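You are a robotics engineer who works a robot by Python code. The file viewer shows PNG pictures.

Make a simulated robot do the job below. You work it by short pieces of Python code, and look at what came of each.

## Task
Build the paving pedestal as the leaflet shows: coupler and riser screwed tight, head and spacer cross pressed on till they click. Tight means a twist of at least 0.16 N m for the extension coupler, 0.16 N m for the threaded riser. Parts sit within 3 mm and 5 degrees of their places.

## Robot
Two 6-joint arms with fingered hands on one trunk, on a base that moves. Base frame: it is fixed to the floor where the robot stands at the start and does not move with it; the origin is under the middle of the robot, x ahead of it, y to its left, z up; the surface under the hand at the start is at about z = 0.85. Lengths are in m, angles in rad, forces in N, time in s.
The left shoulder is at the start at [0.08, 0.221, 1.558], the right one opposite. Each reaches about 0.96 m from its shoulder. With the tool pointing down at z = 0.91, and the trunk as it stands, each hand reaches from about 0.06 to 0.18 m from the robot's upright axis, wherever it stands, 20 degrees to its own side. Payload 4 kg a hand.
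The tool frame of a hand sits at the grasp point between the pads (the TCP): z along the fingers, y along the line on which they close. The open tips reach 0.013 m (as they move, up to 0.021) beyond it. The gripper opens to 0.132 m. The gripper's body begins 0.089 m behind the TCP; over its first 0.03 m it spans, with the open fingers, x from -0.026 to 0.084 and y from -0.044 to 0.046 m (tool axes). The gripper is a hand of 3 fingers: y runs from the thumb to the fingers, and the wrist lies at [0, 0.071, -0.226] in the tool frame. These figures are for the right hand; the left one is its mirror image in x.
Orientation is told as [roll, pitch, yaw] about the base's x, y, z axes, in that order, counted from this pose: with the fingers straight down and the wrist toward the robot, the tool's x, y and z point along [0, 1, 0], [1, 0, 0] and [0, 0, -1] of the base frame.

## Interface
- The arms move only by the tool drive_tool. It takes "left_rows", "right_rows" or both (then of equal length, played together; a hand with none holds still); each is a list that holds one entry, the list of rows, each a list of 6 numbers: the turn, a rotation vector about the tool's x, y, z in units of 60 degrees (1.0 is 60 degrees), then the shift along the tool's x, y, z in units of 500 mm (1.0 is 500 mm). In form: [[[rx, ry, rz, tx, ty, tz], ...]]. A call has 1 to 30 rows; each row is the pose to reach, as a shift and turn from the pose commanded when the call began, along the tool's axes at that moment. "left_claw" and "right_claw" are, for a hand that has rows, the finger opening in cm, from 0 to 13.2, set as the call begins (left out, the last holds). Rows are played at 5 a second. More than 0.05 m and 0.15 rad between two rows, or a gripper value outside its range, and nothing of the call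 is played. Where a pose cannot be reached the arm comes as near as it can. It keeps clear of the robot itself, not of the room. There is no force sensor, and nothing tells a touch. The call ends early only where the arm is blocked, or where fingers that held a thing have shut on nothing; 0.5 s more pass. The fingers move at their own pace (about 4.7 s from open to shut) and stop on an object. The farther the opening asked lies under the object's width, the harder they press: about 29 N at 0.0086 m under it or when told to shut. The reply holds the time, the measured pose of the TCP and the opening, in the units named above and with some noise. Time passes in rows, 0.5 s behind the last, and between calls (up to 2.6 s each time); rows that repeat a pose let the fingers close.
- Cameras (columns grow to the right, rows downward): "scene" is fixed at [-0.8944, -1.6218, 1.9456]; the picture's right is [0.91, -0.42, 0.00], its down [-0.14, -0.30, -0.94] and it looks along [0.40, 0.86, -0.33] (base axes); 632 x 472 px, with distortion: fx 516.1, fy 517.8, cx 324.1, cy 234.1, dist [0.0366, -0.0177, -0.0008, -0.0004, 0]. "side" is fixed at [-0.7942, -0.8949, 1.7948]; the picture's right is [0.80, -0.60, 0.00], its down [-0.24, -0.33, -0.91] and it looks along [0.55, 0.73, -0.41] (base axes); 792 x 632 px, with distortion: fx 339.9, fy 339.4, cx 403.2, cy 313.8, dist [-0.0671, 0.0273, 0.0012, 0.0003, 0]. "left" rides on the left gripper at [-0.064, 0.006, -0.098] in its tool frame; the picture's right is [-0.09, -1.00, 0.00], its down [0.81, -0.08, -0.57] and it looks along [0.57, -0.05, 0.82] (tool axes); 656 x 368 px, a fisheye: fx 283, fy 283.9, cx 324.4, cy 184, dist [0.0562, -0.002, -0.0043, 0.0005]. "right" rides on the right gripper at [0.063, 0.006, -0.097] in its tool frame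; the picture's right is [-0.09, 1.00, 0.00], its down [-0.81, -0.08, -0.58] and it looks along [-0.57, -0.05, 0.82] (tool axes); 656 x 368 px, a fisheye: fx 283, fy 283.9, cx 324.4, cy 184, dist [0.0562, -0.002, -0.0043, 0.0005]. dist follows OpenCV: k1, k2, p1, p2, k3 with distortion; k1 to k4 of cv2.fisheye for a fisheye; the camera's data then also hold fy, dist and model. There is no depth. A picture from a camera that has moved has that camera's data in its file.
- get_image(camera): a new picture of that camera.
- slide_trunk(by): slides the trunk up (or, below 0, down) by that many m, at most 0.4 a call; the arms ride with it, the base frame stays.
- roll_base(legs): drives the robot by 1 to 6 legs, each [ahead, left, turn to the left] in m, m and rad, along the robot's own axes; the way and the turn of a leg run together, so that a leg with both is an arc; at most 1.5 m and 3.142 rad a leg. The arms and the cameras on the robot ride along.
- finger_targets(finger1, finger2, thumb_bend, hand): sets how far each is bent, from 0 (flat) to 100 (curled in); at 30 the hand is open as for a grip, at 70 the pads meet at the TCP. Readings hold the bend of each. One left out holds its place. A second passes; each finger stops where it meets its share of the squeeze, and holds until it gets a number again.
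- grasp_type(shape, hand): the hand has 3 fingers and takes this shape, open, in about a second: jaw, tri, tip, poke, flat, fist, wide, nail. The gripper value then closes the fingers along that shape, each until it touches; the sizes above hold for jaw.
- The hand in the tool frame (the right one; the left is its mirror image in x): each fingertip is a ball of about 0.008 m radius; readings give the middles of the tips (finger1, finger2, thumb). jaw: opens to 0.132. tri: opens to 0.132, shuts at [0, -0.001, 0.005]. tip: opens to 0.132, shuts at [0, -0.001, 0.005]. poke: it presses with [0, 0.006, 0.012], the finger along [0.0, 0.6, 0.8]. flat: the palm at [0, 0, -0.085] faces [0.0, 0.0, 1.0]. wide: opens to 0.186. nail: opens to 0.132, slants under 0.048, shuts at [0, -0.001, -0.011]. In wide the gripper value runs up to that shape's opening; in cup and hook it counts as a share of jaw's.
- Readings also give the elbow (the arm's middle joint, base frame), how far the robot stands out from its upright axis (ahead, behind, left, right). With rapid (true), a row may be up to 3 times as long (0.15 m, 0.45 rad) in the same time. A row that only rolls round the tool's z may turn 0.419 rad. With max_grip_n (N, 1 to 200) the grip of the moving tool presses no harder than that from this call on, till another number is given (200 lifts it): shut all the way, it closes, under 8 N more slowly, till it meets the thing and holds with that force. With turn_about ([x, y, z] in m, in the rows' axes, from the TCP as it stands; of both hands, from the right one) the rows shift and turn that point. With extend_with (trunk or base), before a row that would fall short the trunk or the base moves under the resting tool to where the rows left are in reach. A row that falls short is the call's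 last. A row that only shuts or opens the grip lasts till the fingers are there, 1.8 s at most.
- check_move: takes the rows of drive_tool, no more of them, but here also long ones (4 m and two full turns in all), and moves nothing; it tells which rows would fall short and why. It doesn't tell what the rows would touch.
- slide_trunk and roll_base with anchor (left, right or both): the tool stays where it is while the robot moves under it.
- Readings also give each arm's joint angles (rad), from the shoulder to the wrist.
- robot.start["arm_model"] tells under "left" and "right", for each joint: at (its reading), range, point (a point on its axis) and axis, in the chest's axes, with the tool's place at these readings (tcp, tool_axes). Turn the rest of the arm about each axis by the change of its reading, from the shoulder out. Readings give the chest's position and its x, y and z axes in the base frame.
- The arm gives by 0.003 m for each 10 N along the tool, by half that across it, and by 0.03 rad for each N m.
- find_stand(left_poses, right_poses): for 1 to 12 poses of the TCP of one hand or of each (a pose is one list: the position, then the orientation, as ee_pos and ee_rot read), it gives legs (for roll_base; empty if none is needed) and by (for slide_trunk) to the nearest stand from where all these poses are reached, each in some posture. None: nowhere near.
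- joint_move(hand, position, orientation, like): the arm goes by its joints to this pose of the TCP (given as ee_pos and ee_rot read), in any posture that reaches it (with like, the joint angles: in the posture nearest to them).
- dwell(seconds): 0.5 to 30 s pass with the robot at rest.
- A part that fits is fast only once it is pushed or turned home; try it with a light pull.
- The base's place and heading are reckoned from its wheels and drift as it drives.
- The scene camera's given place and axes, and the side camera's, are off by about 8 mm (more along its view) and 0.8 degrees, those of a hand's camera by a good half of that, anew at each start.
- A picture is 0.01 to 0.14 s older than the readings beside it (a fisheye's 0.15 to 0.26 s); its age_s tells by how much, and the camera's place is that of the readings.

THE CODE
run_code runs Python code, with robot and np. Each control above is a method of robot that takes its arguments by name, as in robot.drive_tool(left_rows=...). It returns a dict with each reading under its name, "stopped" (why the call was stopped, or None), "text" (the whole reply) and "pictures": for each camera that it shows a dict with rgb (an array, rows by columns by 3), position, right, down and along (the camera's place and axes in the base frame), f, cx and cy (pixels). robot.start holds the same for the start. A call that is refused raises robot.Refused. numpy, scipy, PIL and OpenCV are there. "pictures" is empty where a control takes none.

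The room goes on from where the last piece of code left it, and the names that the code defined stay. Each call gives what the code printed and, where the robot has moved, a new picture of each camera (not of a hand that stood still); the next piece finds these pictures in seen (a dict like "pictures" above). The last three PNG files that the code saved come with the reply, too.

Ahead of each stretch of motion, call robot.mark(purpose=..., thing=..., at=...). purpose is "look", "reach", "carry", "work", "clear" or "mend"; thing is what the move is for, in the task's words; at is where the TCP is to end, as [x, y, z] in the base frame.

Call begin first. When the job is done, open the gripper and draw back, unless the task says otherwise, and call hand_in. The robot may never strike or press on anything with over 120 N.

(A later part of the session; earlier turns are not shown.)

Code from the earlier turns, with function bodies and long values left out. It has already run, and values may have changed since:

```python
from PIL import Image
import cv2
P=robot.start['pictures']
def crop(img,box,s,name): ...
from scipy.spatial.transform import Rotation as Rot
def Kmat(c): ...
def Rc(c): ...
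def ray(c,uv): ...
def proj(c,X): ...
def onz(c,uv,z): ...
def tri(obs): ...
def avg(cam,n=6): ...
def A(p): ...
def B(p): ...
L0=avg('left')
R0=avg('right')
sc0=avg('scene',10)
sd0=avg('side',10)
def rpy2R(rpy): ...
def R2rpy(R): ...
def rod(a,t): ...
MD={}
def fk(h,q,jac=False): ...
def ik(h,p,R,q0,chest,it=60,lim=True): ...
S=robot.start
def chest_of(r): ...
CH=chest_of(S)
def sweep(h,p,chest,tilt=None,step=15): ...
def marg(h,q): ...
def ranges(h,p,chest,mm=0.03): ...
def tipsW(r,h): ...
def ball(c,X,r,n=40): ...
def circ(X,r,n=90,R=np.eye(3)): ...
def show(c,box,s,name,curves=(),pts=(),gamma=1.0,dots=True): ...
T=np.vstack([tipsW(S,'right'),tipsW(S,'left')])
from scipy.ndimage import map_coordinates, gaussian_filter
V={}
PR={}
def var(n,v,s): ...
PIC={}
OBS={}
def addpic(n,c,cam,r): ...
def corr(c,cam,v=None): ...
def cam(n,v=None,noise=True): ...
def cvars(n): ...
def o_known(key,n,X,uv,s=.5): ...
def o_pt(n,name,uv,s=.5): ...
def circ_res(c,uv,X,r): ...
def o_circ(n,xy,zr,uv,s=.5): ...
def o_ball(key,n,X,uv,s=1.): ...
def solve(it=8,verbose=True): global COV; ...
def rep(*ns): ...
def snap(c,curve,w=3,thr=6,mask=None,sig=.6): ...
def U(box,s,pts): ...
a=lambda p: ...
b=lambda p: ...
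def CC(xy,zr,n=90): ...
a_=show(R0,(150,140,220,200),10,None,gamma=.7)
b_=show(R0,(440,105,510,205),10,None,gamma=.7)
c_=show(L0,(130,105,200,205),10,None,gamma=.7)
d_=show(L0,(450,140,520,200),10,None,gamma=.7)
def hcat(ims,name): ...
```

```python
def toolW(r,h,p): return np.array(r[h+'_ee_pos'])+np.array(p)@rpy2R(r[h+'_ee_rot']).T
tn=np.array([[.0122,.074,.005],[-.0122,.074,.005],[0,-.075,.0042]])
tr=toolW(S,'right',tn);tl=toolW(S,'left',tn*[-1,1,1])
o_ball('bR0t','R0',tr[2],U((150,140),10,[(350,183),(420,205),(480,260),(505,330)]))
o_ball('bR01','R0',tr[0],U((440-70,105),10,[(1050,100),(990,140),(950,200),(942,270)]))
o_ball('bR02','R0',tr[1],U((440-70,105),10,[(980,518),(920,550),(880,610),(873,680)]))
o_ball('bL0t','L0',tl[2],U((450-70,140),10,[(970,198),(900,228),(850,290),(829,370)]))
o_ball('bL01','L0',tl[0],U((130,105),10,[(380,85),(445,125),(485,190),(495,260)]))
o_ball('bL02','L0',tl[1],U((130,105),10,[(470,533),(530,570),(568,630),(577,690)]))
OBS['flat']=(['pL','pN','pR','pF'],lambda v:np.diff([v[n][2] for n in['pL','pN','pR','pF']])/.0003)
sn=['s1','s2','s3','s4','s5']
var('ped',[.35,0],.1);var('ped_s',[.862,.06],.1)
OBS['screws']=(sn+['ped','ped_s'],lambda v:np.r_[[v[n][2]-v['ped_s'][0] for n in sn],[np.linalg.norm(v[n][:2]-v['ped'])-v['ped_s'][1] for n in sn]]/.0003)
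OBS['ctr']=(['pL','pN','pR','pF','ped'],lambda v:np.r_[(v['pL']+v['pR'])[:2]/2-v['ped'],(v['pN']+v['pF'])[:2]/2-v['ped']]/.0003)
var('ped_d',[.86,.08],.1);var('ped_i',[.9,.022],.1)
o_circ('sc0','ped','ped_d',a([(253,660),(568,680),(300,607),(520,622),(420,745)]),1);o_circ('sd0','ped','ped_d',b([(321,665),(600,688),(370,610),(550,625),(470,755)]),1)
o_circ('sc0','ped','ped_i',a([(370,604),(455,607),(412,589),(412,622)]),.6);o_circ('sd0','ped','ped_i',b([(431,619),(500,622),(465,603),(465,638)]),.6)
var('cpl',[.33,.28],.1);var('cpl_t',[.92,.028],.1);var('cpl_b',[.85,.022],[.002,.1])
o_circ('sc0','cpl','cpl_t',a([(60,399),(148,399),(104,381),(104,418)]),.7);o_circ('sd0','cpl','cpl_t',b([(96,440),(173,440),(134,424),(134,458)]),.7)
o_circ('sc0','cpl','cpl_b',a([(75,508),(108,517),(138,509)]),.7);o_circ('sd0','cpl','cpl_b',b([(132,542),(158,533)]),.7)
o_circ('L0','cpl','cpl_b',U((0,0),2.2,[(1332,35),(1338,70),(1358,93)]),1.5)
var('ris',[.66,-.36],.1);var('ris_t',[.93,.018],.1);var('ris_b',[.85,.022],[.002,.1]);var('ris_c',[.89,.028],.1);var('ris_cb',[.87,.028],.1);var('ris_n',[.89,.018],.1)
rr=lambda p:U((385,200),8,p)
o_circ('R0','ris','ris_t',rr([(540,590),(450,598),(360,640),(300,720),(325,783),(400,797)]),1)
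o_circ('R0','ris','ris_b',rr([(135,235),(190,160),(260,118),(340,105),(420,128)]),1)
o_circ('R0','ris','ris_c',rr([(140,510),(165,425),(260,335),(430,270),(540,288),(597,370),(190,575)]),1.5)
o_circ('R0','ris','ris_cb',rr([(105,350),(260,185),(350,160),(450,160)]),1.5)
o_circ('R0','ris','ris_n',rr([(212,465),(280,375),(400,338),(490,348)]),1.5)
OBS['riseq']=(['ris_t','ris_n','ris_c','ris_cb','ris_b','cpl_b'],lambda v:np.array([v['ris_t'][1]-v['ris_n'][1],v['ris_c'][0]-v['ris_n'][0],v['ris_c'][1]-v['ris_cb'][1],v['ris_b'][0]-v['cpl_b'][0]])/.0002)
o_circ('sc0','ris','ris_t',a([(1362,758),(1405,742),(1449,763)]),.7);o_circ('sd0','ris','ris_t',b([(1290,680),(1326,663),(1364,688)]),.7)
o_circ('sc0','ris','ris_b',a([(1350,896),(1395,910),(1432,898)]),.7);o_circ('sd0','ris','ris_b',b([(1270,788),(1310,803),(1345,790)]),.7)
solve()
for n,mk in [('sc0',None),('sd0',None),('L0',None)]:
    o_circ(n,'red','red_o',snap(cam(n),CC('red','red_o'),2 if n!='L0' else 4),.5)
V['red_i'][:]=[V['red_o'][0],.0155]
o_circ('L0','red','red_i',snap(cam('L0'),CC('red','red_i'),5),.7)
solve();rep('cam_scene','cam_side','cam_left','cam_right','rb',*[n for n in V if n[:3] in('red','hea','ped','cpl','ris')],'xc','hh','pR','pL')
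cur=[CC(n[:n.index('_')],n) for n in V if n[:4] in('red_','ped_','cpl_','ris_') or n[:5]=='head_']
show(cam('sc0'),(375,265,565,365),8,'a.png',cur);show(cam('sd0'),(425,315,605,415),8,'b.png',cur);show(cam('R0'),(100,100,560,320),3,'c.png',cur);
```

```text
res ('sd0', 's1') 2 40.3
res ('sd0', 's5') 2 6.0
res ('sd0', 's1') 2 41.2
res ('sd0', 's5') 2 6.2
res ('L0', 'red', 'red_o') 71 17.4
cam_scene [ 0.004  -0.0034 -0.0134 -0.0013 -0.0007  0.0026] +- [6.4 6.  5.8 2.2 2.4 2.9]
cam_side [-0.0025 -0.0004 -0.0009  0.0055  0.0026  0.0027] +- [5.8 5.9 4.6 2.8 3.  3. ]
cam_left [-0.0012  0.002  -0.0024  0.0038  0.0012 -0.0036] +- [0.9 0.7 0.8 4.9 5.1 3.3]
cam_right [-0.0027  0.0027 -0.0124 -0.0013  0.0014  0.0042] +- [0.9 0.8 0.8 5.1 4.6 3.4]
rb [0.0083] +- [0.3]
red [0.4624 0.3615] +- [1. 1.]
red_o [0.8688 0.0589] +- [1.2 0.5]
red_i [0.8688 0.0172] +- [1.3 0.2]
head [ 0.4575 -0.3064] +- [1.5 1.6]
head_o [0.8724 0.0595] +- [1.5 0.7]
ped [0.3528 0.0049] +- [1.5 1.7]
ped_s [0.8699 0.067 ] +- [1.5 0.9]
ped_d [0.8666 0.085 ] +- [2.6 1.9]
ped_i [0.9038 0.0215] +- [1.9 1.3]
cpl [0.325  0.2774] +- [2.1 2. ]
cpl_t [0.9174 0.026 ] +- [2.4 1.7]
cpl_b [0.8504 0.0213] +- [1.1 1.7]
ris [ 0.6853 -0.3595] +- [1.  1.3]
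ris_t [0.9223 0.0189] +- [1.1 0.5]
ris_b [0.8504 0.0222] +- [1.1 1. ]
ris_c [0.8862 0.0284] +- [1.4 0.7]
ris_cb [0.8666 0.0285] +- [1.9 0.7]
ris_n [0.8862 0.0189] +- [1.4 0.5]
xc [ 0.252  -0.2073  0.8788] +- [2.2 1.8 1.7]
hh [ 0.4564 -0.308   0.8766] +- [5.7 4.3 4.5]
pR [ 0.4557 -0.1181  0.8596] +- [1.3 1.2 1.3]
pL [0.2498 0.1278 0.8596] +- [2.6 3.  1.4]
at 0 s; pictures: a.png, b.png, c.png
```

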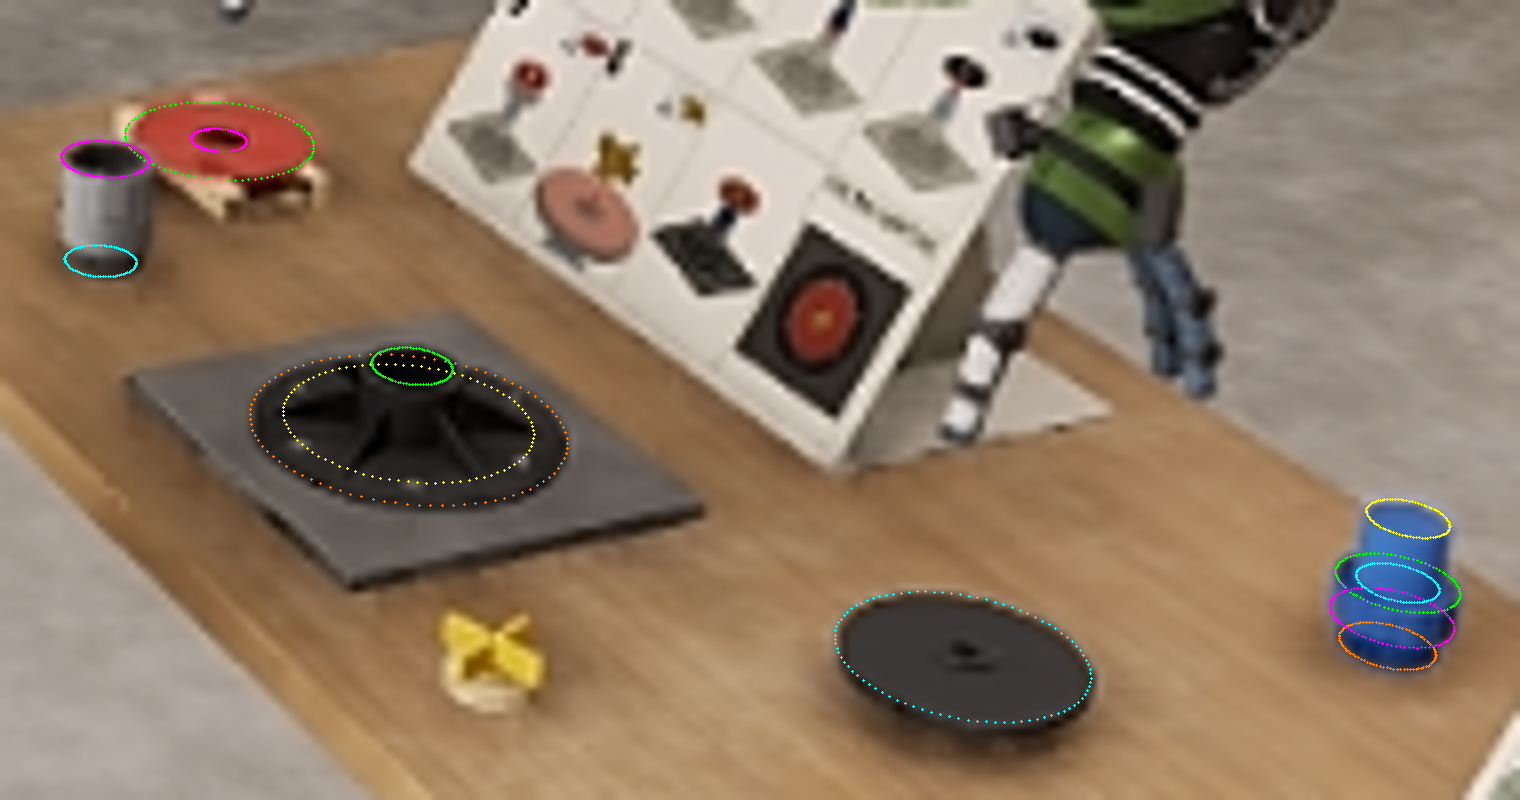

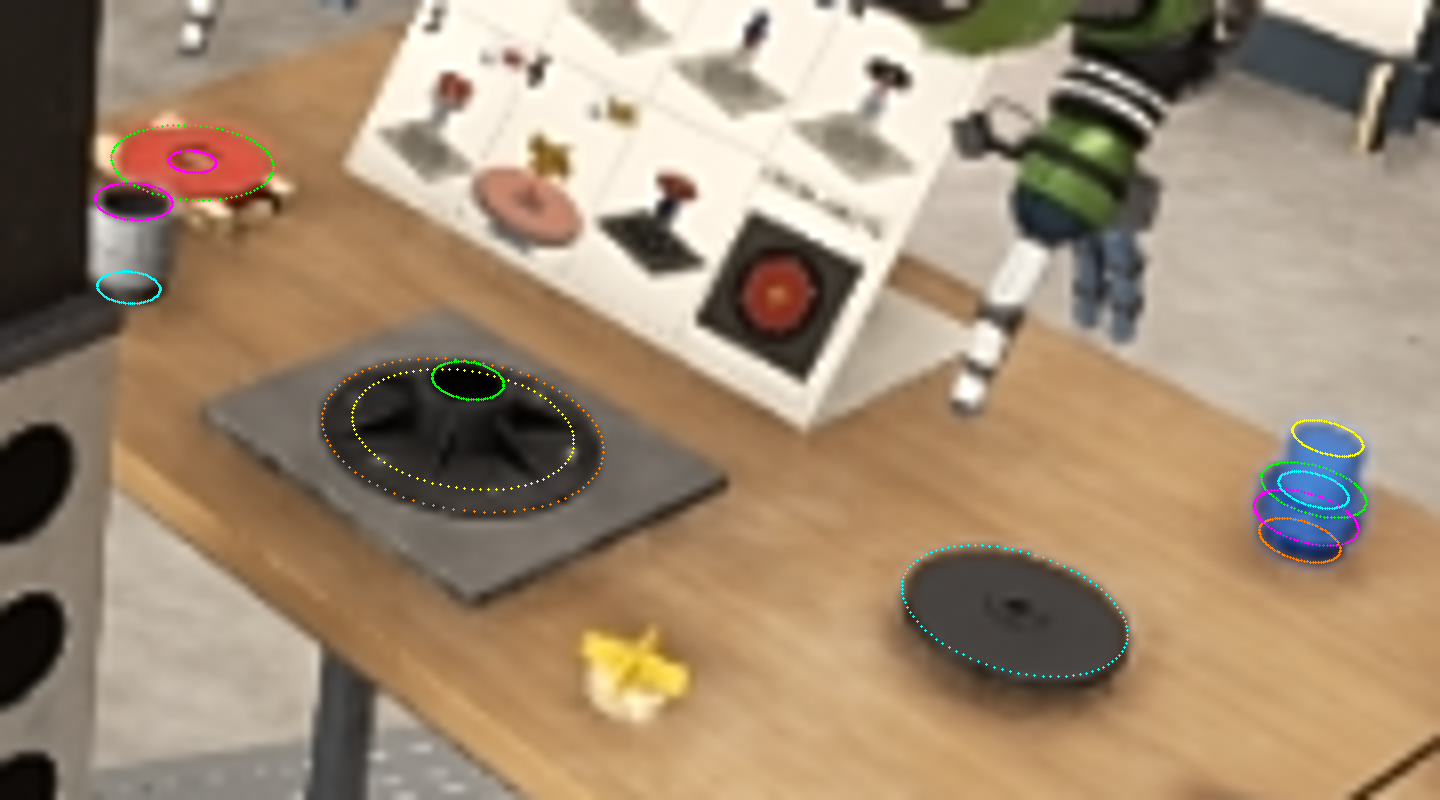

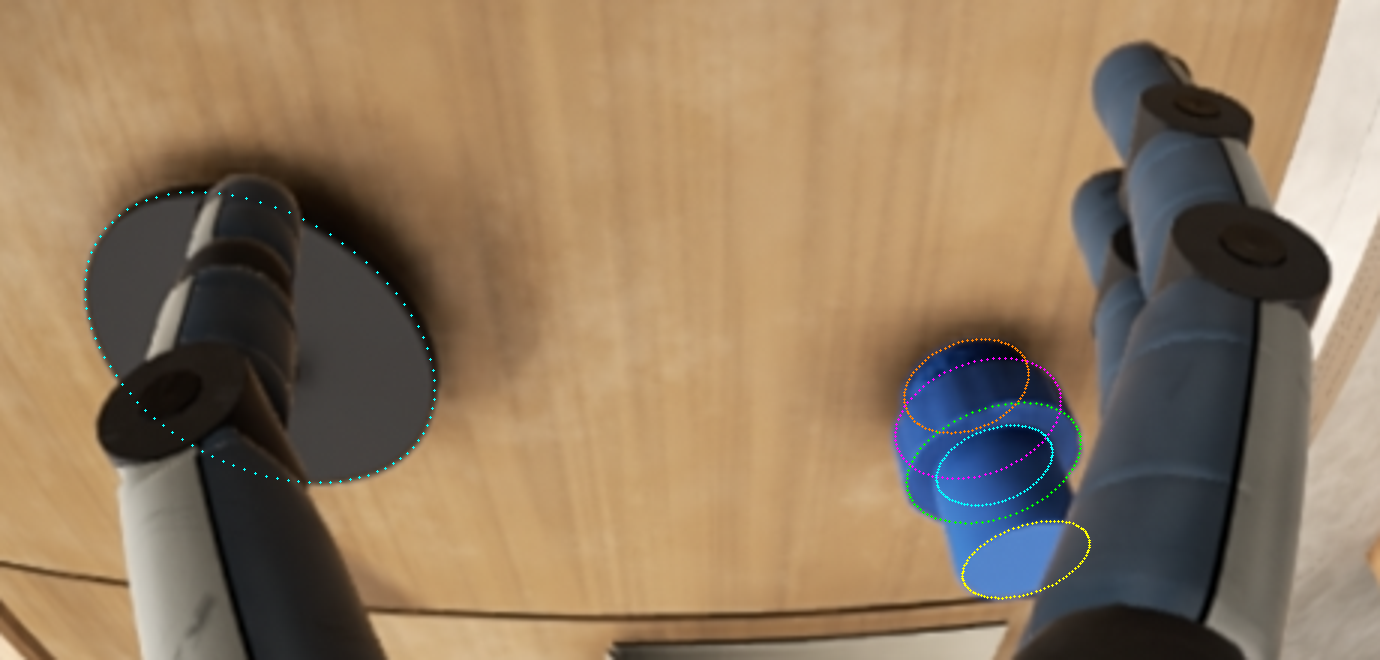

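```python
del OBS[('sd0','s1')]
# leaflet top corner
print(tri([(cam('sc0'),a((409,406))[0]),(cam('sd0'),b((346,403))[0])]),V['lBR'])
BL=onz(cam('sd0'),b((346,403)),.851)[0];BR=onz(cam('sd0'),b((805,669)),.851)[0];BK=onz(cam('sc0'),a((1112,651)),.851)[0]
d=ray(cam('sd0'),b((524,34)))[0];c0=cam('sd0')['position'];e=(BL-BR)/np.linalg.norm(BL-BR);TL=c0+d*((BL-c0)@e)/(d@e);print(BL,BR,BK,TL)
LEAF=np.array([BR+u*(BL-BR)+w*(TL-BL) for u in np.linspace(0,1,40) for w in np.linspace(0,1,25)]+[BK+u*(BL-BR)+w*(TL-BL+BR-BK) for u in np.linspace(0,1,40) for w in np.linspace(0,1,25)])
from scipy.spatial import cKDTree
LT=cKDTree(LEAF)
def handpts(h,p,R,op=.132):
    sx=1 if h=='right' else -1;y=op/2+.016
    q=np.array([[.02,y,.013],[-.02,y,.013],[0,-y,.013],[.028,y*.85,-.04],[-.028,y*.85,-.04],[0,-y*.85,-.04],[sx*.09,.02,-.1],[sx*.09,-.02,-.1],[0,.12,-.226],[0,.07,-.14],[0,-.045,-.11]])
    return p+q@R.T
CUR=S
CMD={h:(np.array(S[h+'_ee_pos']),rpy2R([0,0,0])) for h in('left','right')}
def Y(deg,tx=0): return rpy2R([0,0,np.radians(deg)])@rod(np.array([1.,0,0]),np.radians(tx))
def torows(h,poses):
    p0,R0_=CMD[h];return [list(map(float,np.r_[Rot.from_matrix(R0_.T@R).as_rotvec()/(np.pi/3),R0_.T@(p-p0)/.5])) for p,R in poses]
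def retime(dense,v=.035,w=.12,ramp=2.5):
    ds=[max(np.linalg.norm(b[0]-a[0])/v,Rot.from_matrix(a[1].T@b[1]).magnitude()/w,1e-9) for a,b in zip(dense,dense[1:])]
    s=np.r_[0,np.cumsum(ds)]
    for n in range(1,200):
        k=np.arange(n);vel=np.minimum(1,np.minimum(k+1,n-k)/ramp)
        if vel.sum()>=s[-1]-1e-6:break
    out=[]
    for x in np.cumsum(vel)/vel.sum()*s[-1]:
        i=min(np.searchsorted(s,x,'right')-1,len(ds)-1);f=(x-s[i])/ds[i];a_,b_=dense[i],dense[i+1]
        out.append((a_[0]+f*(b_[0]-a_[0]),a_[1]@Rot.from_rotvec(f*Rot.from_matrix(a_[1].T@b_[1]).as_rotvec()).as_matrix()))
    return out
def line(A_,B_,n=20):
    rv=Rot.from_matrix(A_[1].T@B_[1]).as_rotvec()
    return [(A_[0]+f*(np.array(B_[0])-A_[0]),A_[1]@Rot.from_rotvec(f*rv).as_matrix()) for f in np.linspace(0,1,n)]
from scipy.interpolate import BSpline
def spline(ctrl,n=120):
    # ctrl rows: x,y,z,yaw,tilt ; clamped B-spline (rounds the corners)
    C=np.array(ctrl,float);k=min(2,len(C)-1);t=np.r_[[0]*k,np.linspace(0,1,len(C)-k+1),[1]*k]
    return [(x[:3],Y(x[3],x[4])) for x in BSpline(t,C,k)(np.linspace(0,1,n))]
def blend(h,dense,end=None):
    # bend the path so that it starts at the commanded pose (and ends at end)
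    n=len(dense);dp=CMD[h][0]-dense[0][0];dr=Rot.from_matrix(dense[0][1].T@CMD[h][1]).as_rotvec()
    ep,er=(np.zeros(3),np.zeros(3)) if end is None else (end[0]-dense[-1][0],Rot.from_matrix(dense[-1][1].T@end[1]).as_rotvec())
    return [(p+(1-f)*dp+f*ep,R@Rot.from_rotvec((1-f)*dr+f*er).as_matrix()) for (p,R),f in zip(dense,np.linspace(0,1,n))]
def test(h,poses,op=.132,pr=True,ch=None,q=None):
    q=np.array(CUR[h+'_joint angles']) if q is None else q;ch=ch or chest_of(CUR)
    for p,R in poses:
        q,e=ik(h,p-[.003,0,.001],R,q,ch);hp=handpts(h,p,R,op)
        if pr:print(p.round(3),np.degrees(R2rpy(R)).round(0),q.round(2),'e%.4f m%.2f leaf%.3f zmin%.3f'%(e,marg(h,q),LT.query(hp)[0].min(),hp[:,2].min()))
    return q
LOG=[]
def go(h,poses,claw=None,**kw):
    global CUR
    while poses:
        part,poses=poses[:30],poses[30:]
        ar={h+'_rows':[torows(h,part)]}
        if claw is not None:ar[h+'_claw']=claw
        r=robot.drive_tool(**ar,**kw);CUR=r;CMD[h]=part[-1];LOG.append((h,CMD[h],r))
        Rm=rpy2R(r[h+'_ee_rot'])
        print('t',r['t'],'stopped',r['stopped'],'pos',r[h+'_ee_pos'],'rpy',np.degrees(r[h+'_ee_rot']).round(1),'err mm',((r[h+'_ee_pos']-CMD[h][0])*1000).round(1),'mrad',(Rot.from_matrix(Rm@CMD[h][1].T).as_rotvec()*1000).round(1),'open',r[h+'_opening'],r[h+'_fingertips'],'q',r[h+'_joint angles'],'chest',r['chest position'])
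        if r['stopped']:print(r['text']);break
    return r
pl=retime(blend('left',spline([[.569,.399,.945,0,0],[.47,.37,.975,-28,-12],[.34,.285,.995,-95,-6],[.325,.277,.965,-110,0]])),.04,.13)
test('left',pl);print(robot.check_move(left_rows=[torows('left',pl)])['text'])
for z in[.94,.95,.96,.975]:print(z,ranges('left',[.35,.005,z],CH))
```

```text
(array([0.575 , 0.3142, 0.851 ]), [array([ 0.1, -0.3]), array([-0.1,  0.2])]) [ 0.5572 -0.1031  0.846 ]
[0.5775 0.316  0.851 ] [ 0.5483 -0.108   0.851 ] [ 0.7394 -0.1167  0.851 ] [0.7243 0.3059 1.1149]
[0.56  0.396 0.948] [-0. -1. -3.] [ 0.31  0.58  0.    0.82 -0.25 -2.01 -0.39] e0.0137 m0.00 leaf0.059 zmin0.933
[0.541 0.391 0.953] [-0. -3. -8.] [ 0.3   0.46  0.    1.05 -0.3  -2.01 -0.52] e0.0300 m0.00 leaf0.047 zmin0.936
[0.519 0.383 0.959] [ -0.  -5. -15.] [ 0.3   0.35  0.    1.25 -0.36 -2.01 -0.66] e0.0347 m0.00 leaf0.046 zmin0.939
[0.498 0.375 0.965] [ -0.  -7. -22.] [ 0.29  0.26  0.    1.4  -0.41 -2.01 -0.81] e0.0304 m0.00 leaf0.064 zmin0.942
[0.478 0.367 0.97 ] [ -0.  -8. -29.] [ 0.29  0.18  0.    1.52 -0.44 -2.01 -0.94] e0.0213 m0.00 leaf0.078 zmin0.945
[0.46  0.358 0.974] [ -0.  -9. -37.] [ 0.28  0.11  0.    1.63 -0.47 -2.01 -1.07] e0.0094 m0.00 leaf0.095 zmin0.949
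[0.442 0.349 0.978] [ -0. -10. -44.] [ 0.27  0.04  0.    1.71 -0.5  -2.   -1.19] e0.0000 m0.01 leaf0.115 zmin0.952
[0.426 0.341 0.981] [  0. -10. -51.] [ 0.25 -0.01  0.    1.79 -0.52 -1.96 -1.3 ] e0.0000 m0.05 leaf0.135 zmin0.955
[0.411 0.331 0.984] [  0.  -9. -58.] [ 0.23 -0.07  0.    1.85 -0.54 -1.92 -1.41] e0.0000 m0.09 leaf0.155 zmin0.958
[0.397 0.322 0.986] [  0.  -9. -66.] [ 0.2  -0.12  0.    1.91 -0.56 -1.87 -1.5 ] e0.0000 m0.14 leaf0.174 zmin0.961
[0.383 0.313 0.987] [  0.  -8. -73.] [ 0.17 -0.17  0.    1.96 -0.58 -1.82 -1.59] e0.0000 m0.19 leaf0.193 zmin0.963
[0.37  0.305 0.987] [  0.  -7. -80.] [ 0.14 -0.22  0.    2.   -0.59 -1.76 -1.66] e0.0000 m0.24 leaf0.211 zmin0.965
[0.357 0.297 0.986] [  0.  -6. -87.] [ 0.1  -0.27  0.    2.04 -0.6  -1.7  -1.73] e0.0000 m0.31 leaf0.229 zmin0.965
[0.346 0.289 0.983] [  0.  -4. -95.] [ 0.06 -0.33  0.    2.07 -0.62 -1.63 -1.78] e0.0000 m0.38 leaf0.245 zmin0.964
[0.335 0.283 0.977] [   0.   -3. -102.] [ 0.01 -0.38  0.    2.09 -0.63 -1.55 -1.83] e0.0000 m0.46 leaf0.255 zmin0.960
[0.328 0.279 0.97 ] [   0.   -1. -107.] [-0.03 -0.42  0.    2.09 -0.65 -1.48 -1.85] e0.0000 m0.48 leaf0.252 zmin0.955
[0.325 0.277 0.965] [   0.    0. -110.] [-0.05 -0.44  0.    2.08 -0.67 -1.43 -1.85] e0.0000 m0.48 leaf0.249 zmin0.952
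left hand would fall short: row 1, 2, 3, 4, 5, 6, 7, 8, 9, 10, 11, 12, 13, 14, 15, 16, 17 (row 1: joint 5 at its end (1 is at the shoulder); short by 0.008 m and 0.035 rad; another posture of the arm reaches the last pose; with extend_with the robot looks for a place from which the rows are in reach)
left fingertips at the last pose, as now bent (base frame): [[0.286, 0.211, 0.96], [0.309, 0.203, 0.96], [0.349, 0.347, 0.961]]
0.94 [[-210, -110], [30, 135]]
0.95 [[-210, -110], [35, 135]]
0.96 [[-210, -115], [35, 130]]
0.975 [[-210, -115], [40, 130]]
at 0 s; pictures: scene, side
```

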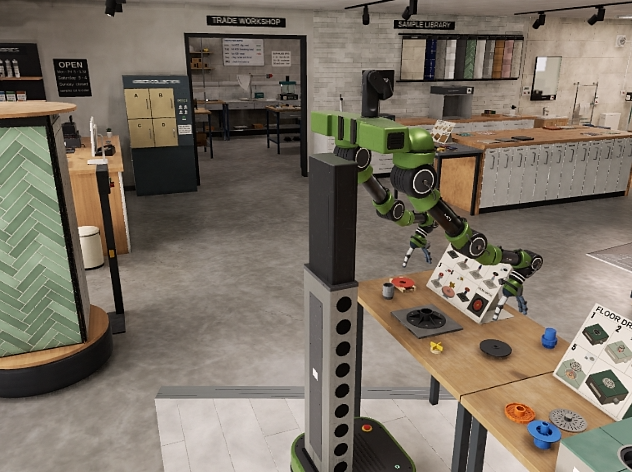

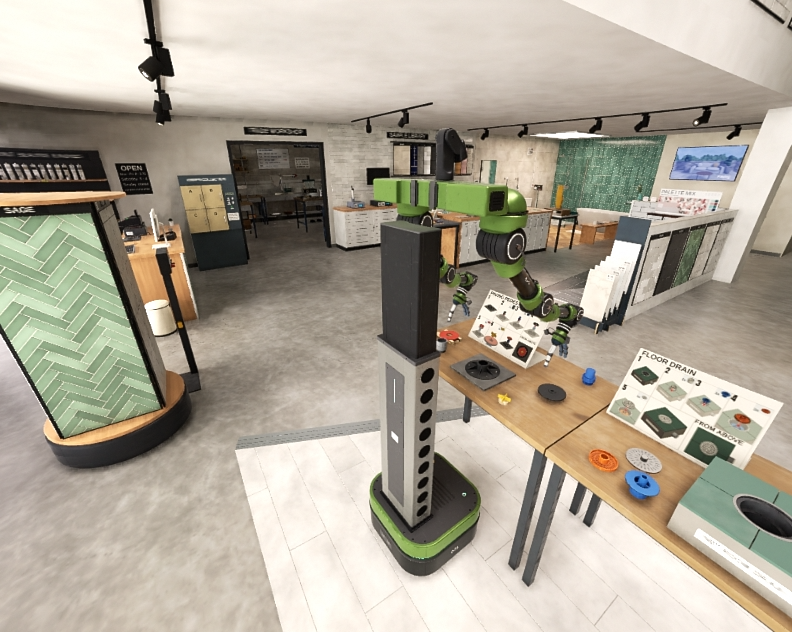

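```python
OFF=np.array([.003,0,.001])
def jpath(h,ways,n=120,q0=None,ch=None):
    ch=ch or chest_of(CUR);Q=[np.array(CUR[h+'_joint angles'] if q0 is None else q0)];prev=CMD[h]
    for w in ways:
        q=Q[-1]
        for p,R in line(prev,w,12):q,e=ik(h,p-OFF,R,q,ch,lim=False)
        q=np.clip(q,MD[h]['rg'][:,0]+[0,0,0,0,0,.03,0],MD[h]['rg'][:,1]);Q.append(q);prev=w
    C=np.array(Q);k=min(2,len(C)-1);t=np.r_[[0]*k,np.linspace(0,1,len(C)-k+1),[1]*k];out=[]
    for q in BSpline(t,C,k)(np.linspace(0,1,n)):
        p,R=fk(h,q);out.append((ch[1]@p+ch[0]+OFF,ch[1]@R))
    return blend(h,out,ways[-1])
def W(x,y,z,yaw,t=0):return (np.array([x,y,z],float),Y(yaw,t))
def chk(h,pl):print(robot.check_move(**{h+'_rows':[torows(h,pl)]})['text'])
pl=retime(jpath('left',[W(.36,.33,1.0,-70),W(.325,.277,.97,-114)]),.04,.135)
test('left',pl);chk('left',pl)
```

```text
[0.567 0.395 0.941] [-0. -1. -3.] [ 0.3   0.63  0.    0.72 -0.24 -1.99 -0.38] e0.0000 m0.01 leaf0.055 zmin0.927
[0.561 0.387 0.935] [-1. -3. -9.] [ 0.29  0.56  0.    0.83 -0.28 -1.98 -0.48] e0.0000 m0.02 leaf0.045 zmin0.918
[0.55  0.377 0.929] [ -1.  -4. -16.] [ 0.27  0.48  0.    0.96 -0.32 -1.97 -0.6 ] e0.0000 m0.04 leaf0.023 zmin0.910
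[0.536 0.366 0.926] [ -1.  -6. -23.] [ 0.25  0.39  0.    1.08 -0.37 -1.95 -0.72] e0.0000 m0.06 leaf0.011 zmin0.905
[0.52  0.355 0.924] [ -1.  -7. -31.] [ 0.23  0.31  0.    1.2  -0.41 -1.93 -0.84] e0.0000 m0.08 leaf0.021 zmin0.902
[0.502 0.344 0.925] [ -0.  -7. -38.] [ 0.21  0.23  0.    1.32 -0.46 -1.91 -0.95] e0.0000 m0.10 leaf0.033 zmin0.902
[0.482 0.335 0.928] [  0.  -7. -46.] [ 0.19  0.15  0.    1.44 -0.49 -1.88 -1.07] e0.0000 m0.13 leaf0.055 zmin0.904
[0.461 0.326 0.932] [  1.  -7. -53.] [ 0.17  0.07  0.    1.54 -0.53 -1.85 -1.18] e0.0000 m0.16 leaf0.080 zmin0.908
[0.439 0.318 0.937] [  1.  -7. -61.] [ 0.15 -0.01  0.    1.65 -0.56 -1.81 -1.29] e0.0000 m0.20 leaf0.106 zmin0.915
[0.418 0.311 0.943] [  1.  -6. -68.] [ 0.13 -0.08  0.    1.74 -0.59 -1.77 -1.39] e0.0000 m0.24 leaf0.134 zmin0.922
[0.398 0.305 0.95 ] [  1.  -5. -76.] [ 0.1  -0.15  0.    1.83 -0.62 -1.73 -1.49] e0.0000 m0.28 leaf0.162 zmin0.930
[0.379 0.3   0.957] [  1.  -4. -83.] [ 0.08 -0.22  0.    1.9  -0.64 -1.68 -1.59] e0.0000 m0.33 leaf0.189 zmin0.938
[0.362 0.295 0.963] [  1.  -3. -90.] [ 0.05 -0.28  0.    1.97 -0.65 -1.62 -1.68] e0.0000 m0.39 leaf0.215 zmin0.946
[0.347 0.291 0.968] [  0.  -2. -98.] [ 0.02 -0.34  0.    2.03 -0.66 -1.56 -1.76] e0.0000 m0.45 leaf0.238 zmin0.952
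[0.335 0.285 0.971] [   0.   -1. -105.] [-0.   -0.4   0.    2.07 -0.66 -1.49 -1.84] e0.0000 m0.49 leaf0.250 zmin0.956
[0.328 0.28  0.971] [  -0.   -0. -111.] [-0.03 -0.43  0.    2.1  -0.66 -1.43 -1.89] e0.0000 m0.47 leaf0.248 zmin0.957
[0.325 0.277 0.97 ] [   0.    0. -114.] [-0.04 -0.45  0.    2.11 -0.65 -1.4  -1.92] e0.0000 m0.46 leaf0.246 zmin0.957
every row is in reach
left fingertips at the last pose, as now bent (base frame): [[0.282, 0.214, 0.965], [0.304, 0.204, 0.965], [0.354, 0.345, 0.966]]
at 0 s; pictures: scene, side
```

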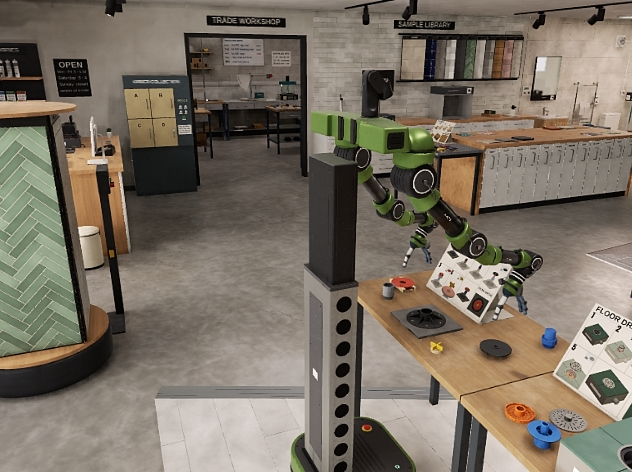

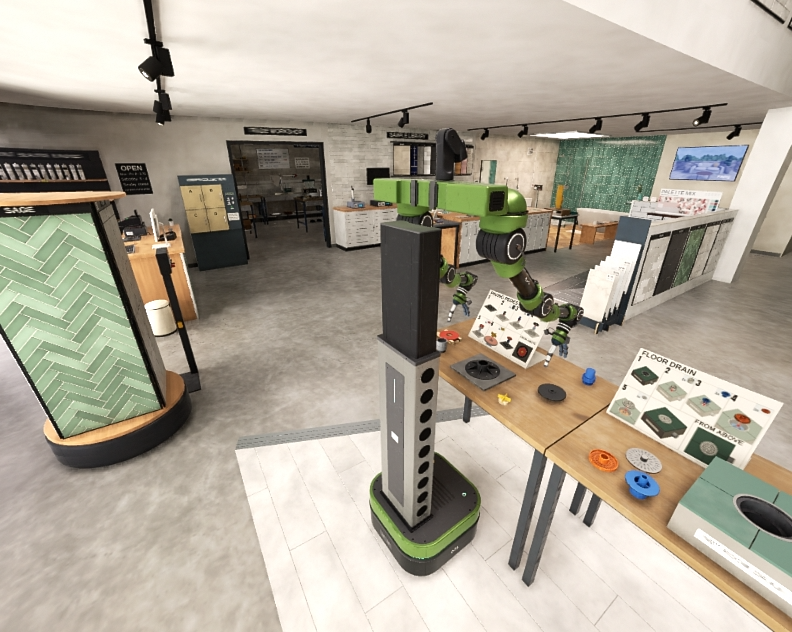

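```python
def lean(h,dense,lim=-1.96,ch=None,q=None):
    ch=ch or chest_of(CUR);q=np.array(CUR[h+'_joint angles']) if q is None else q;rv=[];q60=q[5]
    for i,(p,R) in enumerate(dense):
        l=min(lim,q60+.008*i);M=np.eye(3)
        for _ in range(8):
            q,e=ik(h,p-OFF,M@R,q,ch,lim=False)
            if q[5]>=l-1e-3:break
            ax=ch[1]@fk(h,q,True)[2][3:,4];M=rod(ax,(l-q[5])*.8)@M
        rv.append(Rot.from_matrix(M).as_rotvec())
    rv=gaussian_filter(np.array(rv),(1.5,0),mode='nearest');rv[0]=0
    return [(p,Rot.from_rotvec(r).as_matrix()@R) for (p,R),r in zip(dense,rv)]
pl=retime(lean('left',blend('left',spline([[.569,.399,.945,0,0],[.47,.385,.965,-30,-12],[.34,.285,.995,-95,-4],[.325,.277,.97,-114,0]]))),.04,.135)
test('left',pl);chk('left',pl)
```

```text
[0.567 0.399 0.945] [ 1. -3. -1.] [ 0.31  0.59  0.    0.8  -0.23 -2.01 -0.36] e0.0013 m0.00 leaf0.061 zmin0.928
[0.563 0.398 0.946] [ 2. -8. -4.] [ 0.31  0.48  0.    1.01 -0.25 -2.   -0.41] e0.0000 m0.01 leaf0.061 zmin0.922
[0.55  0.396 0.949] [  5. -12. -10.] [ 0.31  0.36  0.    1.21 -0.29 -1.97 -0.5 ] e0.0000 m0.04 leaf0.051 zmin0.919
[0.528 0.392 0.953] [  5. -13. -17.] [ 0.31  0.27  0.    1.35 -0.36 -1.96 -0.64] e0.0000 m0.05 leaf0.047 zmin0.923
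[0.506 0.385 0.958] [  5. -12. -25.] [ 0.3   0.2   0.    1.46 -0.41 -1.96 -0.8 ] e0.0000 m0.05 leaf0.061 zmin0.928
[0.483 0.378 0.963] [  4. -11. -32.] [ 0.3   0.14  0.    1.55 -0.45 -1.96 -0.94] e0.0000 m0.05 leaf0.078 zmin0.934
[0.462 0.369 0.967] [  2. -10. -39.] [ 0.3   0.09  0.    1.62 -0.48 -1.96 -1.09] e0.0000 m0.05 leaf0.093 zmin0.940
[0.442 0.359 0.972] [  0.  -9. -46.] [ 0.29  0.05  0.    1.69 -0.51 -1.96 -1.23] e0.0000 m0.05 leaf0.114 zmin0.946
[0.425 0.349 0.975] [  0.  -9. -53.] [ 0.27 -0.01  0.    1.77 -0.54 -1.92 -1.34] e0.0000 m0.09 leaf0.135 zmin0.950
[0.409 0.338 0.979] [  0.  -8. -61.] [ 0.24 -0.07  0.    1.84 -0.56 -1.88 -1.44] e0.0000 m0.13 leaf0.156 zmin0.954
[0.394 0.327 0.982] [  0.  -7. -68.] [ 0.2  -0.12  0.    1.9  -0.58 -1.84 -1.53] e0.0000 m0.17 leaf0.176 zmin0.959
[0.38  0.316 0.984] [  0.  -6. -75.] [ 0.16 -0.18  0.    1.96 -0.6  -1.79 -1.61] e0.0000 m0.22 leaf0.196 zmin0.963
[0.367 0.306 0.986] [  0.  -5. -83.] [ 0.12 -0.23  0.    2.01 -0.62 -1.74 -1.69] e0.0000 m0.27 leaf0.215 zmin0.965
[0.355 0.297 0.985] [  0.  -4. -90.] [ 0.08 -0.29  0.    2.05 -0.63 -1.67 -1.75] e0.0000 m0.34 leaf0.233 zmin0.966
[0.343 0.289 0.983] [  0.  -3. -98.] [ 0.04 -0.34  0.    2.08 -0.63 -1.6  -1.81] e0.0000 m0.41 leaf0.250 zmin0.966
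[0.334 0.282 0.979] [   0.   -2. -105.] [-0.   -0.4   0.    2.1  -0.64 -1.51 -1.86] e0.0000 m0.47 leaf0.253 zmin0.963
[0.328 0.278 0.974] [   0.   -1. -111.] [-0.03 -0.43  0.    2.11 -0.65 -1.44 -1.9 ] e0.0000 m0.46 leaf0.249 zmin0.960
[0.325 0.277 0.97 ] [   0.    0. -114.] [-0.04 -0.45  0.    2.11 -0.65 -1.4  -1.92] e0.0000 m0.46 leaf0.246 zmin0.957
every row is in reach
left fingertips at the last pose, as now bent (base frame): [[0.282, 0.214, 0.965], [0.304, 0.204, 0.965], [0.354, 0.345, 0.966]]
at 0 s; pictures: scene, side
```

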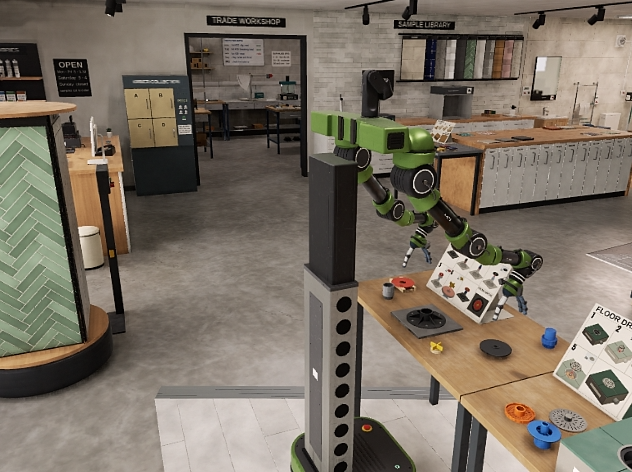

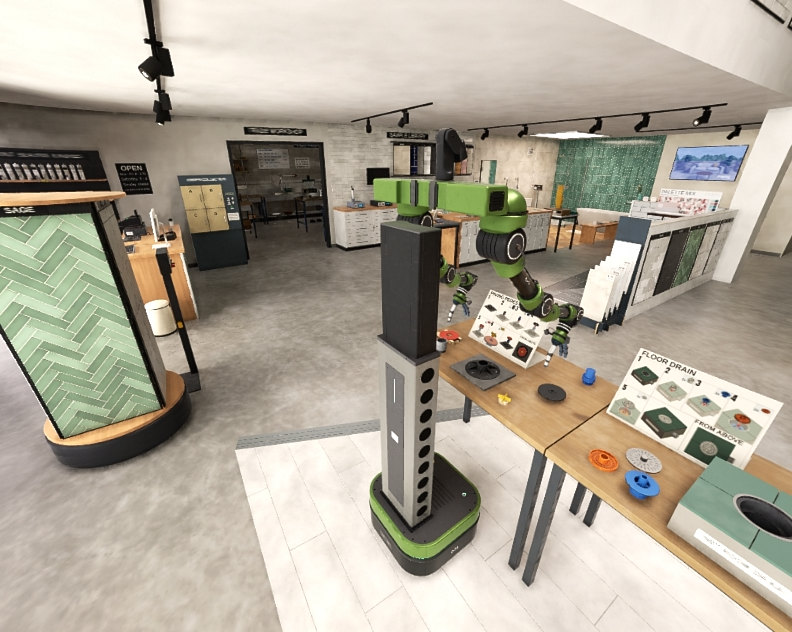

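```python
robot.mark(purpose='reach',thing='extension coupler',at=[.325,.277,.915])
r=go('left',pl,claw=8.0)
print(r['pictures'].keys())
def take(n,h,k=4):
    c=avg(h,k);addpic(n,c,h,CUR);return c
L1=take('L1','left');print(L1['position'],r['pictures']['left']['position'] if 'left' in r['pictures'] else None)
def allc(pre): return [CC(n[:n.index('_')],n) for n in V if '_' in n and n[:n.index('_')] in pre]
show(cam('L1'),(0,0,656,368),2.4,'a.png',allc(['red','ped','cpl']));
```

```text
t 4.8 stopped None pos [0.3242, 0.2752, 0.9699] rpy [  -0.2   -0.1 -113.8] err mm [-0.8 -1.8 -0.1] mrad [-0.2  4.5  2.7] open 0.0799 [[-0.0119, 0.0477, 0.0051], [0.0119, 0.0487, 0.0049], [-0.0002, -0.0486, 0.0046]] q [-0.047, -0.456, 0.0, 2.1, -0.654, -1.395, -1.908] chest [0.0027, 0.0001, 1.5615]
dict_keys([])
[0.2634 0.2967 1.0666] None
at 5 s; pictures: scene, left, side, a.png
```

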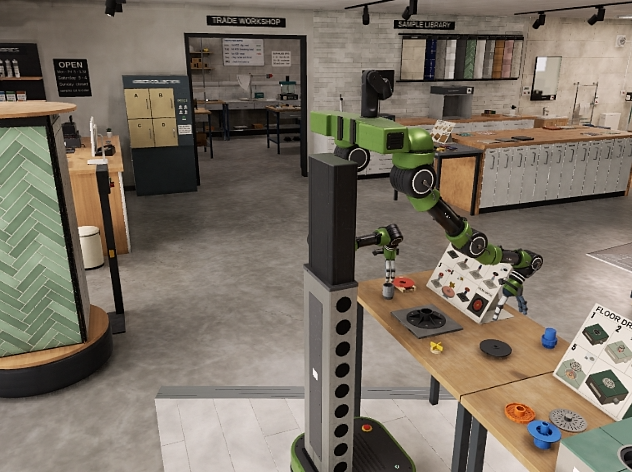

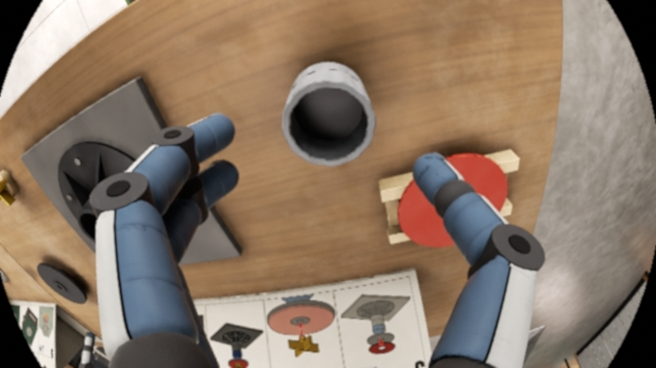

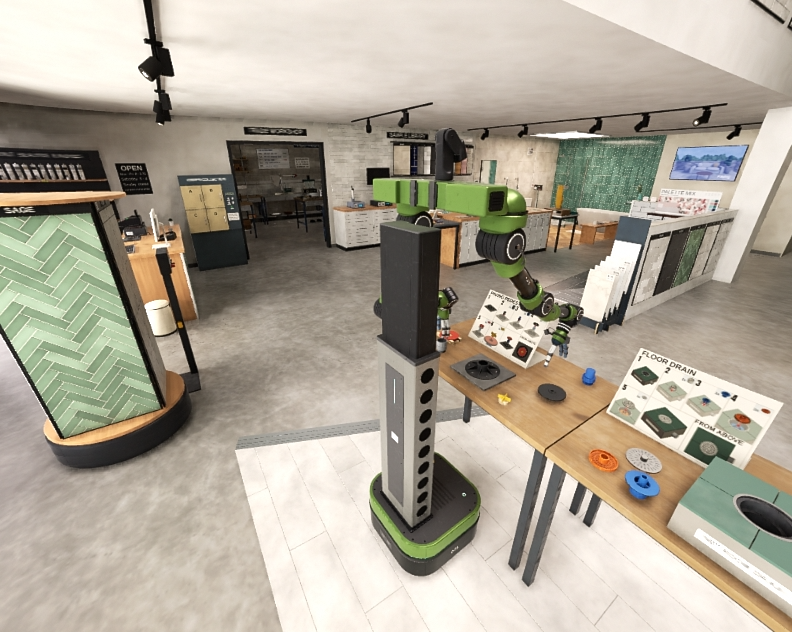

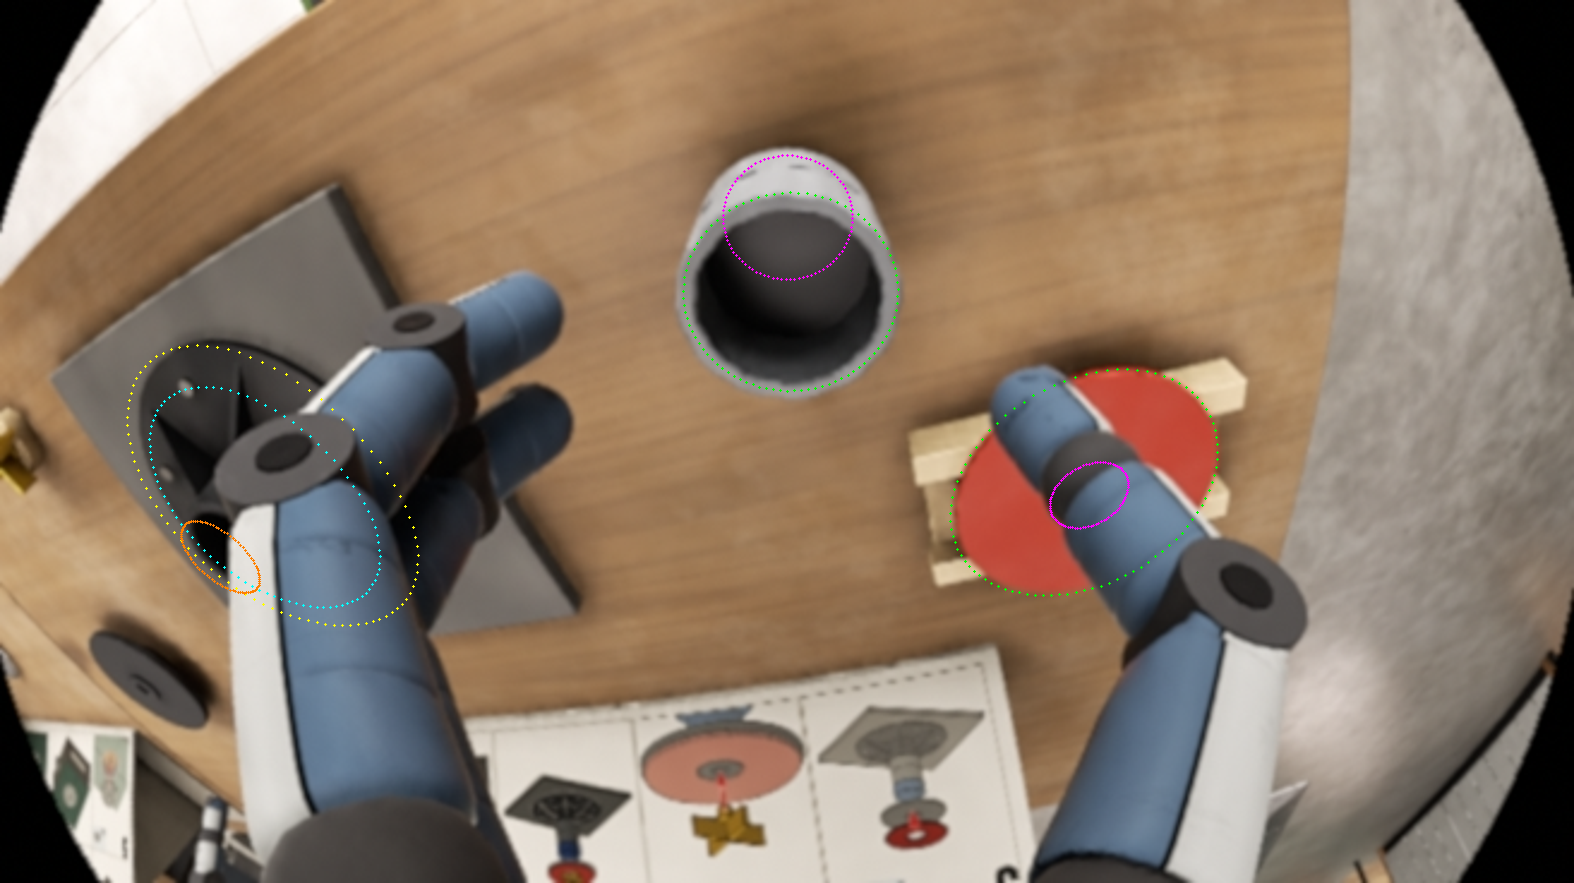

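```python
u=lambda p:U((0,0),2.4,p)
o_pt('L1','pL',u((330,186)),.7);o_pt('L1','pN',u((52,377)),.7);o_pt('L1','pF',u((573,613)),.7);o_pt('L1','lBL',u((996,646)),1);o_pt('L1','hh',u((143,689)),.7);o_pt('L1','s2',u((186,387)),.7);o_pt('L1','s3',u((167,475)),.7)
o_circ('L1','cpl','cpl_t',snap(cam('L1'),CC('cpl','cpl_t'),4,mask=lambda x,y:y>112),.5)
var('cpl_i',[V['cpl_t'][0],.0228],.1);OBS['cpleq']=(['cpl_i','cpl_t'],lambda v:np.array([v['cpl_i'][0]-v['cpl_t'][0]])/.0002)
o_circ('L1','cpl','cpl_i',snap(cam('L1'),CC('cpl','cpl_i'),4),.5)
o_circ('L1','red','red_o',snap(cam('L1'),CC('red','red_o'),3,mask=lambda x,y:(y>200 and x<455) or (x>495 and 175<y<205)),.5)
o_circ('L1','head','head_o',u([(90,645),(105,632),(150,652),(205,715),(190,727),(130,700)]),1)
def addtips(n,mask=None):
    p=PIC[n];h=p['cam'];c=cam(n,noise=False);t=np.array(p['r'][h+'_fingertips']);t[:,0]=np.array([.0122,-.0122,0])*(1 if h=='right' else -1)
    t[:2,1]=t[:2,1].mean();t[:2,2]=t[:2,2].mean();X=toolW(p['r'],h,t);al=[]
    for i in range(3):
        ce=proj(c,X[i])[0];dr=np.array([np.sign(328-ce[0])*.85,-.5])
        uv=snap(c,ball(c,X[i],.0083,50),3,mask=lambda x,y:(np.array([x,y])-ce)@dr/np.linalg.norm(np.array([x,y])-ce)>.45)
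        o_ball('b%s%d'%(n,i),n,X[i],uv,1.2);al+=list(uv)
    return al
pts=addtips('L1')
solve();rep('cam_left','cam_right','rb',*[n for n in V if n[:3] in('red','hea','ped','cpl')],'ris','xc','hh','pR','pL','lBL')
show(cam('L1'),(170,40,530,260),4,'a.png',allc(['red','cpl'])+[ball(cam('L1'),t,.0083) for t in tipsW(CUR,'left')]);
def leafimg(c,name,s=3000):
    Wd=int(.425*s);H=int(.302*s);uu,ww=np.meshgrid(np.linspace(0,1,Wd),np.linspace(1,0,H))
    X=BL+uu.reshape(-1,1)*(BR-BL)+ww.reshape(-1,1)*(TL-BL);m=proj(c,X).reshape(H,Wd,2).astype(np.float32)
    Image.fromarray(cv2.remap(c['rgb'],m[...,0],m[...,1],cv2.INTER_CUBIC)).save(name)
leafimg(cam('L1'),'b.png')
```

```text
res ('sd0', 'pL') 2 6.0
res ('sd0', 's5') 2 7.4
res ('L0', 'red', 'red_o') 71 18.8
res ('L1', 'cpl', 'cpl_t') 27 121.6
res cpleq 1 9.3
res ('L1', 'cpl', 'cpl_i') 90 24.1
res ('L1', 'red', 'red_o') 37 10.8
res ('L1', 'head', 'head_o') 6 7.0
cam_left [-0.0006  0.0018 -0.0028  0.0081  0.0051 -0.001 ] +- [0.4 0.5 0.6 3.2 2.7 2. ]
cam_right [-0.0029  0.003  -0.0124 -0.003   0.0003  0.0026] +- [0.9 0.8 0.7 5.  4.5 3.3]
rb [0.0082] +- [0.2]
red [0.4628 0.3618] +- [0.6 0.5]
red_o [0.8689 0.0586] +- [0.9 0.3]
red_i [0.869  0.0172] +- [1.  0.2]
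head [ 0.4572 -0.3065] +- [1.2 1.4]
head_o [0.8705 0.0597] +- [1.2 0.6]
ped [0.3541 0.0075] +- [0.8 0.8]
ped_s [0.8686 0.0674] +- [0.9 0.6]
ped_d [0.8653 0.0851] +- [2.4 1.9]
ped_i [0.9027 0.0215] +- [1.7 1.3]
cpl [0.3256 0.277 ] +- [1.  0.6]
cpl_t [0.9181 0.0241] +- [2.1 0.4]
cpl_b [0.8502 0.0219] +- [1.  1.1]
cpl_i [0.9187 0.0227] +- [2.1 0.3]
ris [ 0.6855 -0.3594] +- [1.  1.3]
xc [ 0.2526 -0.2063  0.8782] +- [2.  1.7 1.6]
hh [ 0.4584 -0.3065  0.8752] +- [1.6 1.6 1.4]
pR [ 0.4565 -0.1179  0.859 ] +- [1.1 1.1 0.9]
pL [0.2516 0.133  0.8588] +- [0.9 1.  0.9]
lBL [0.5728 0.3123 0.8515] +- [2.5 1.5 2. ]
at 5 s; pictures: a.png, b.png
```

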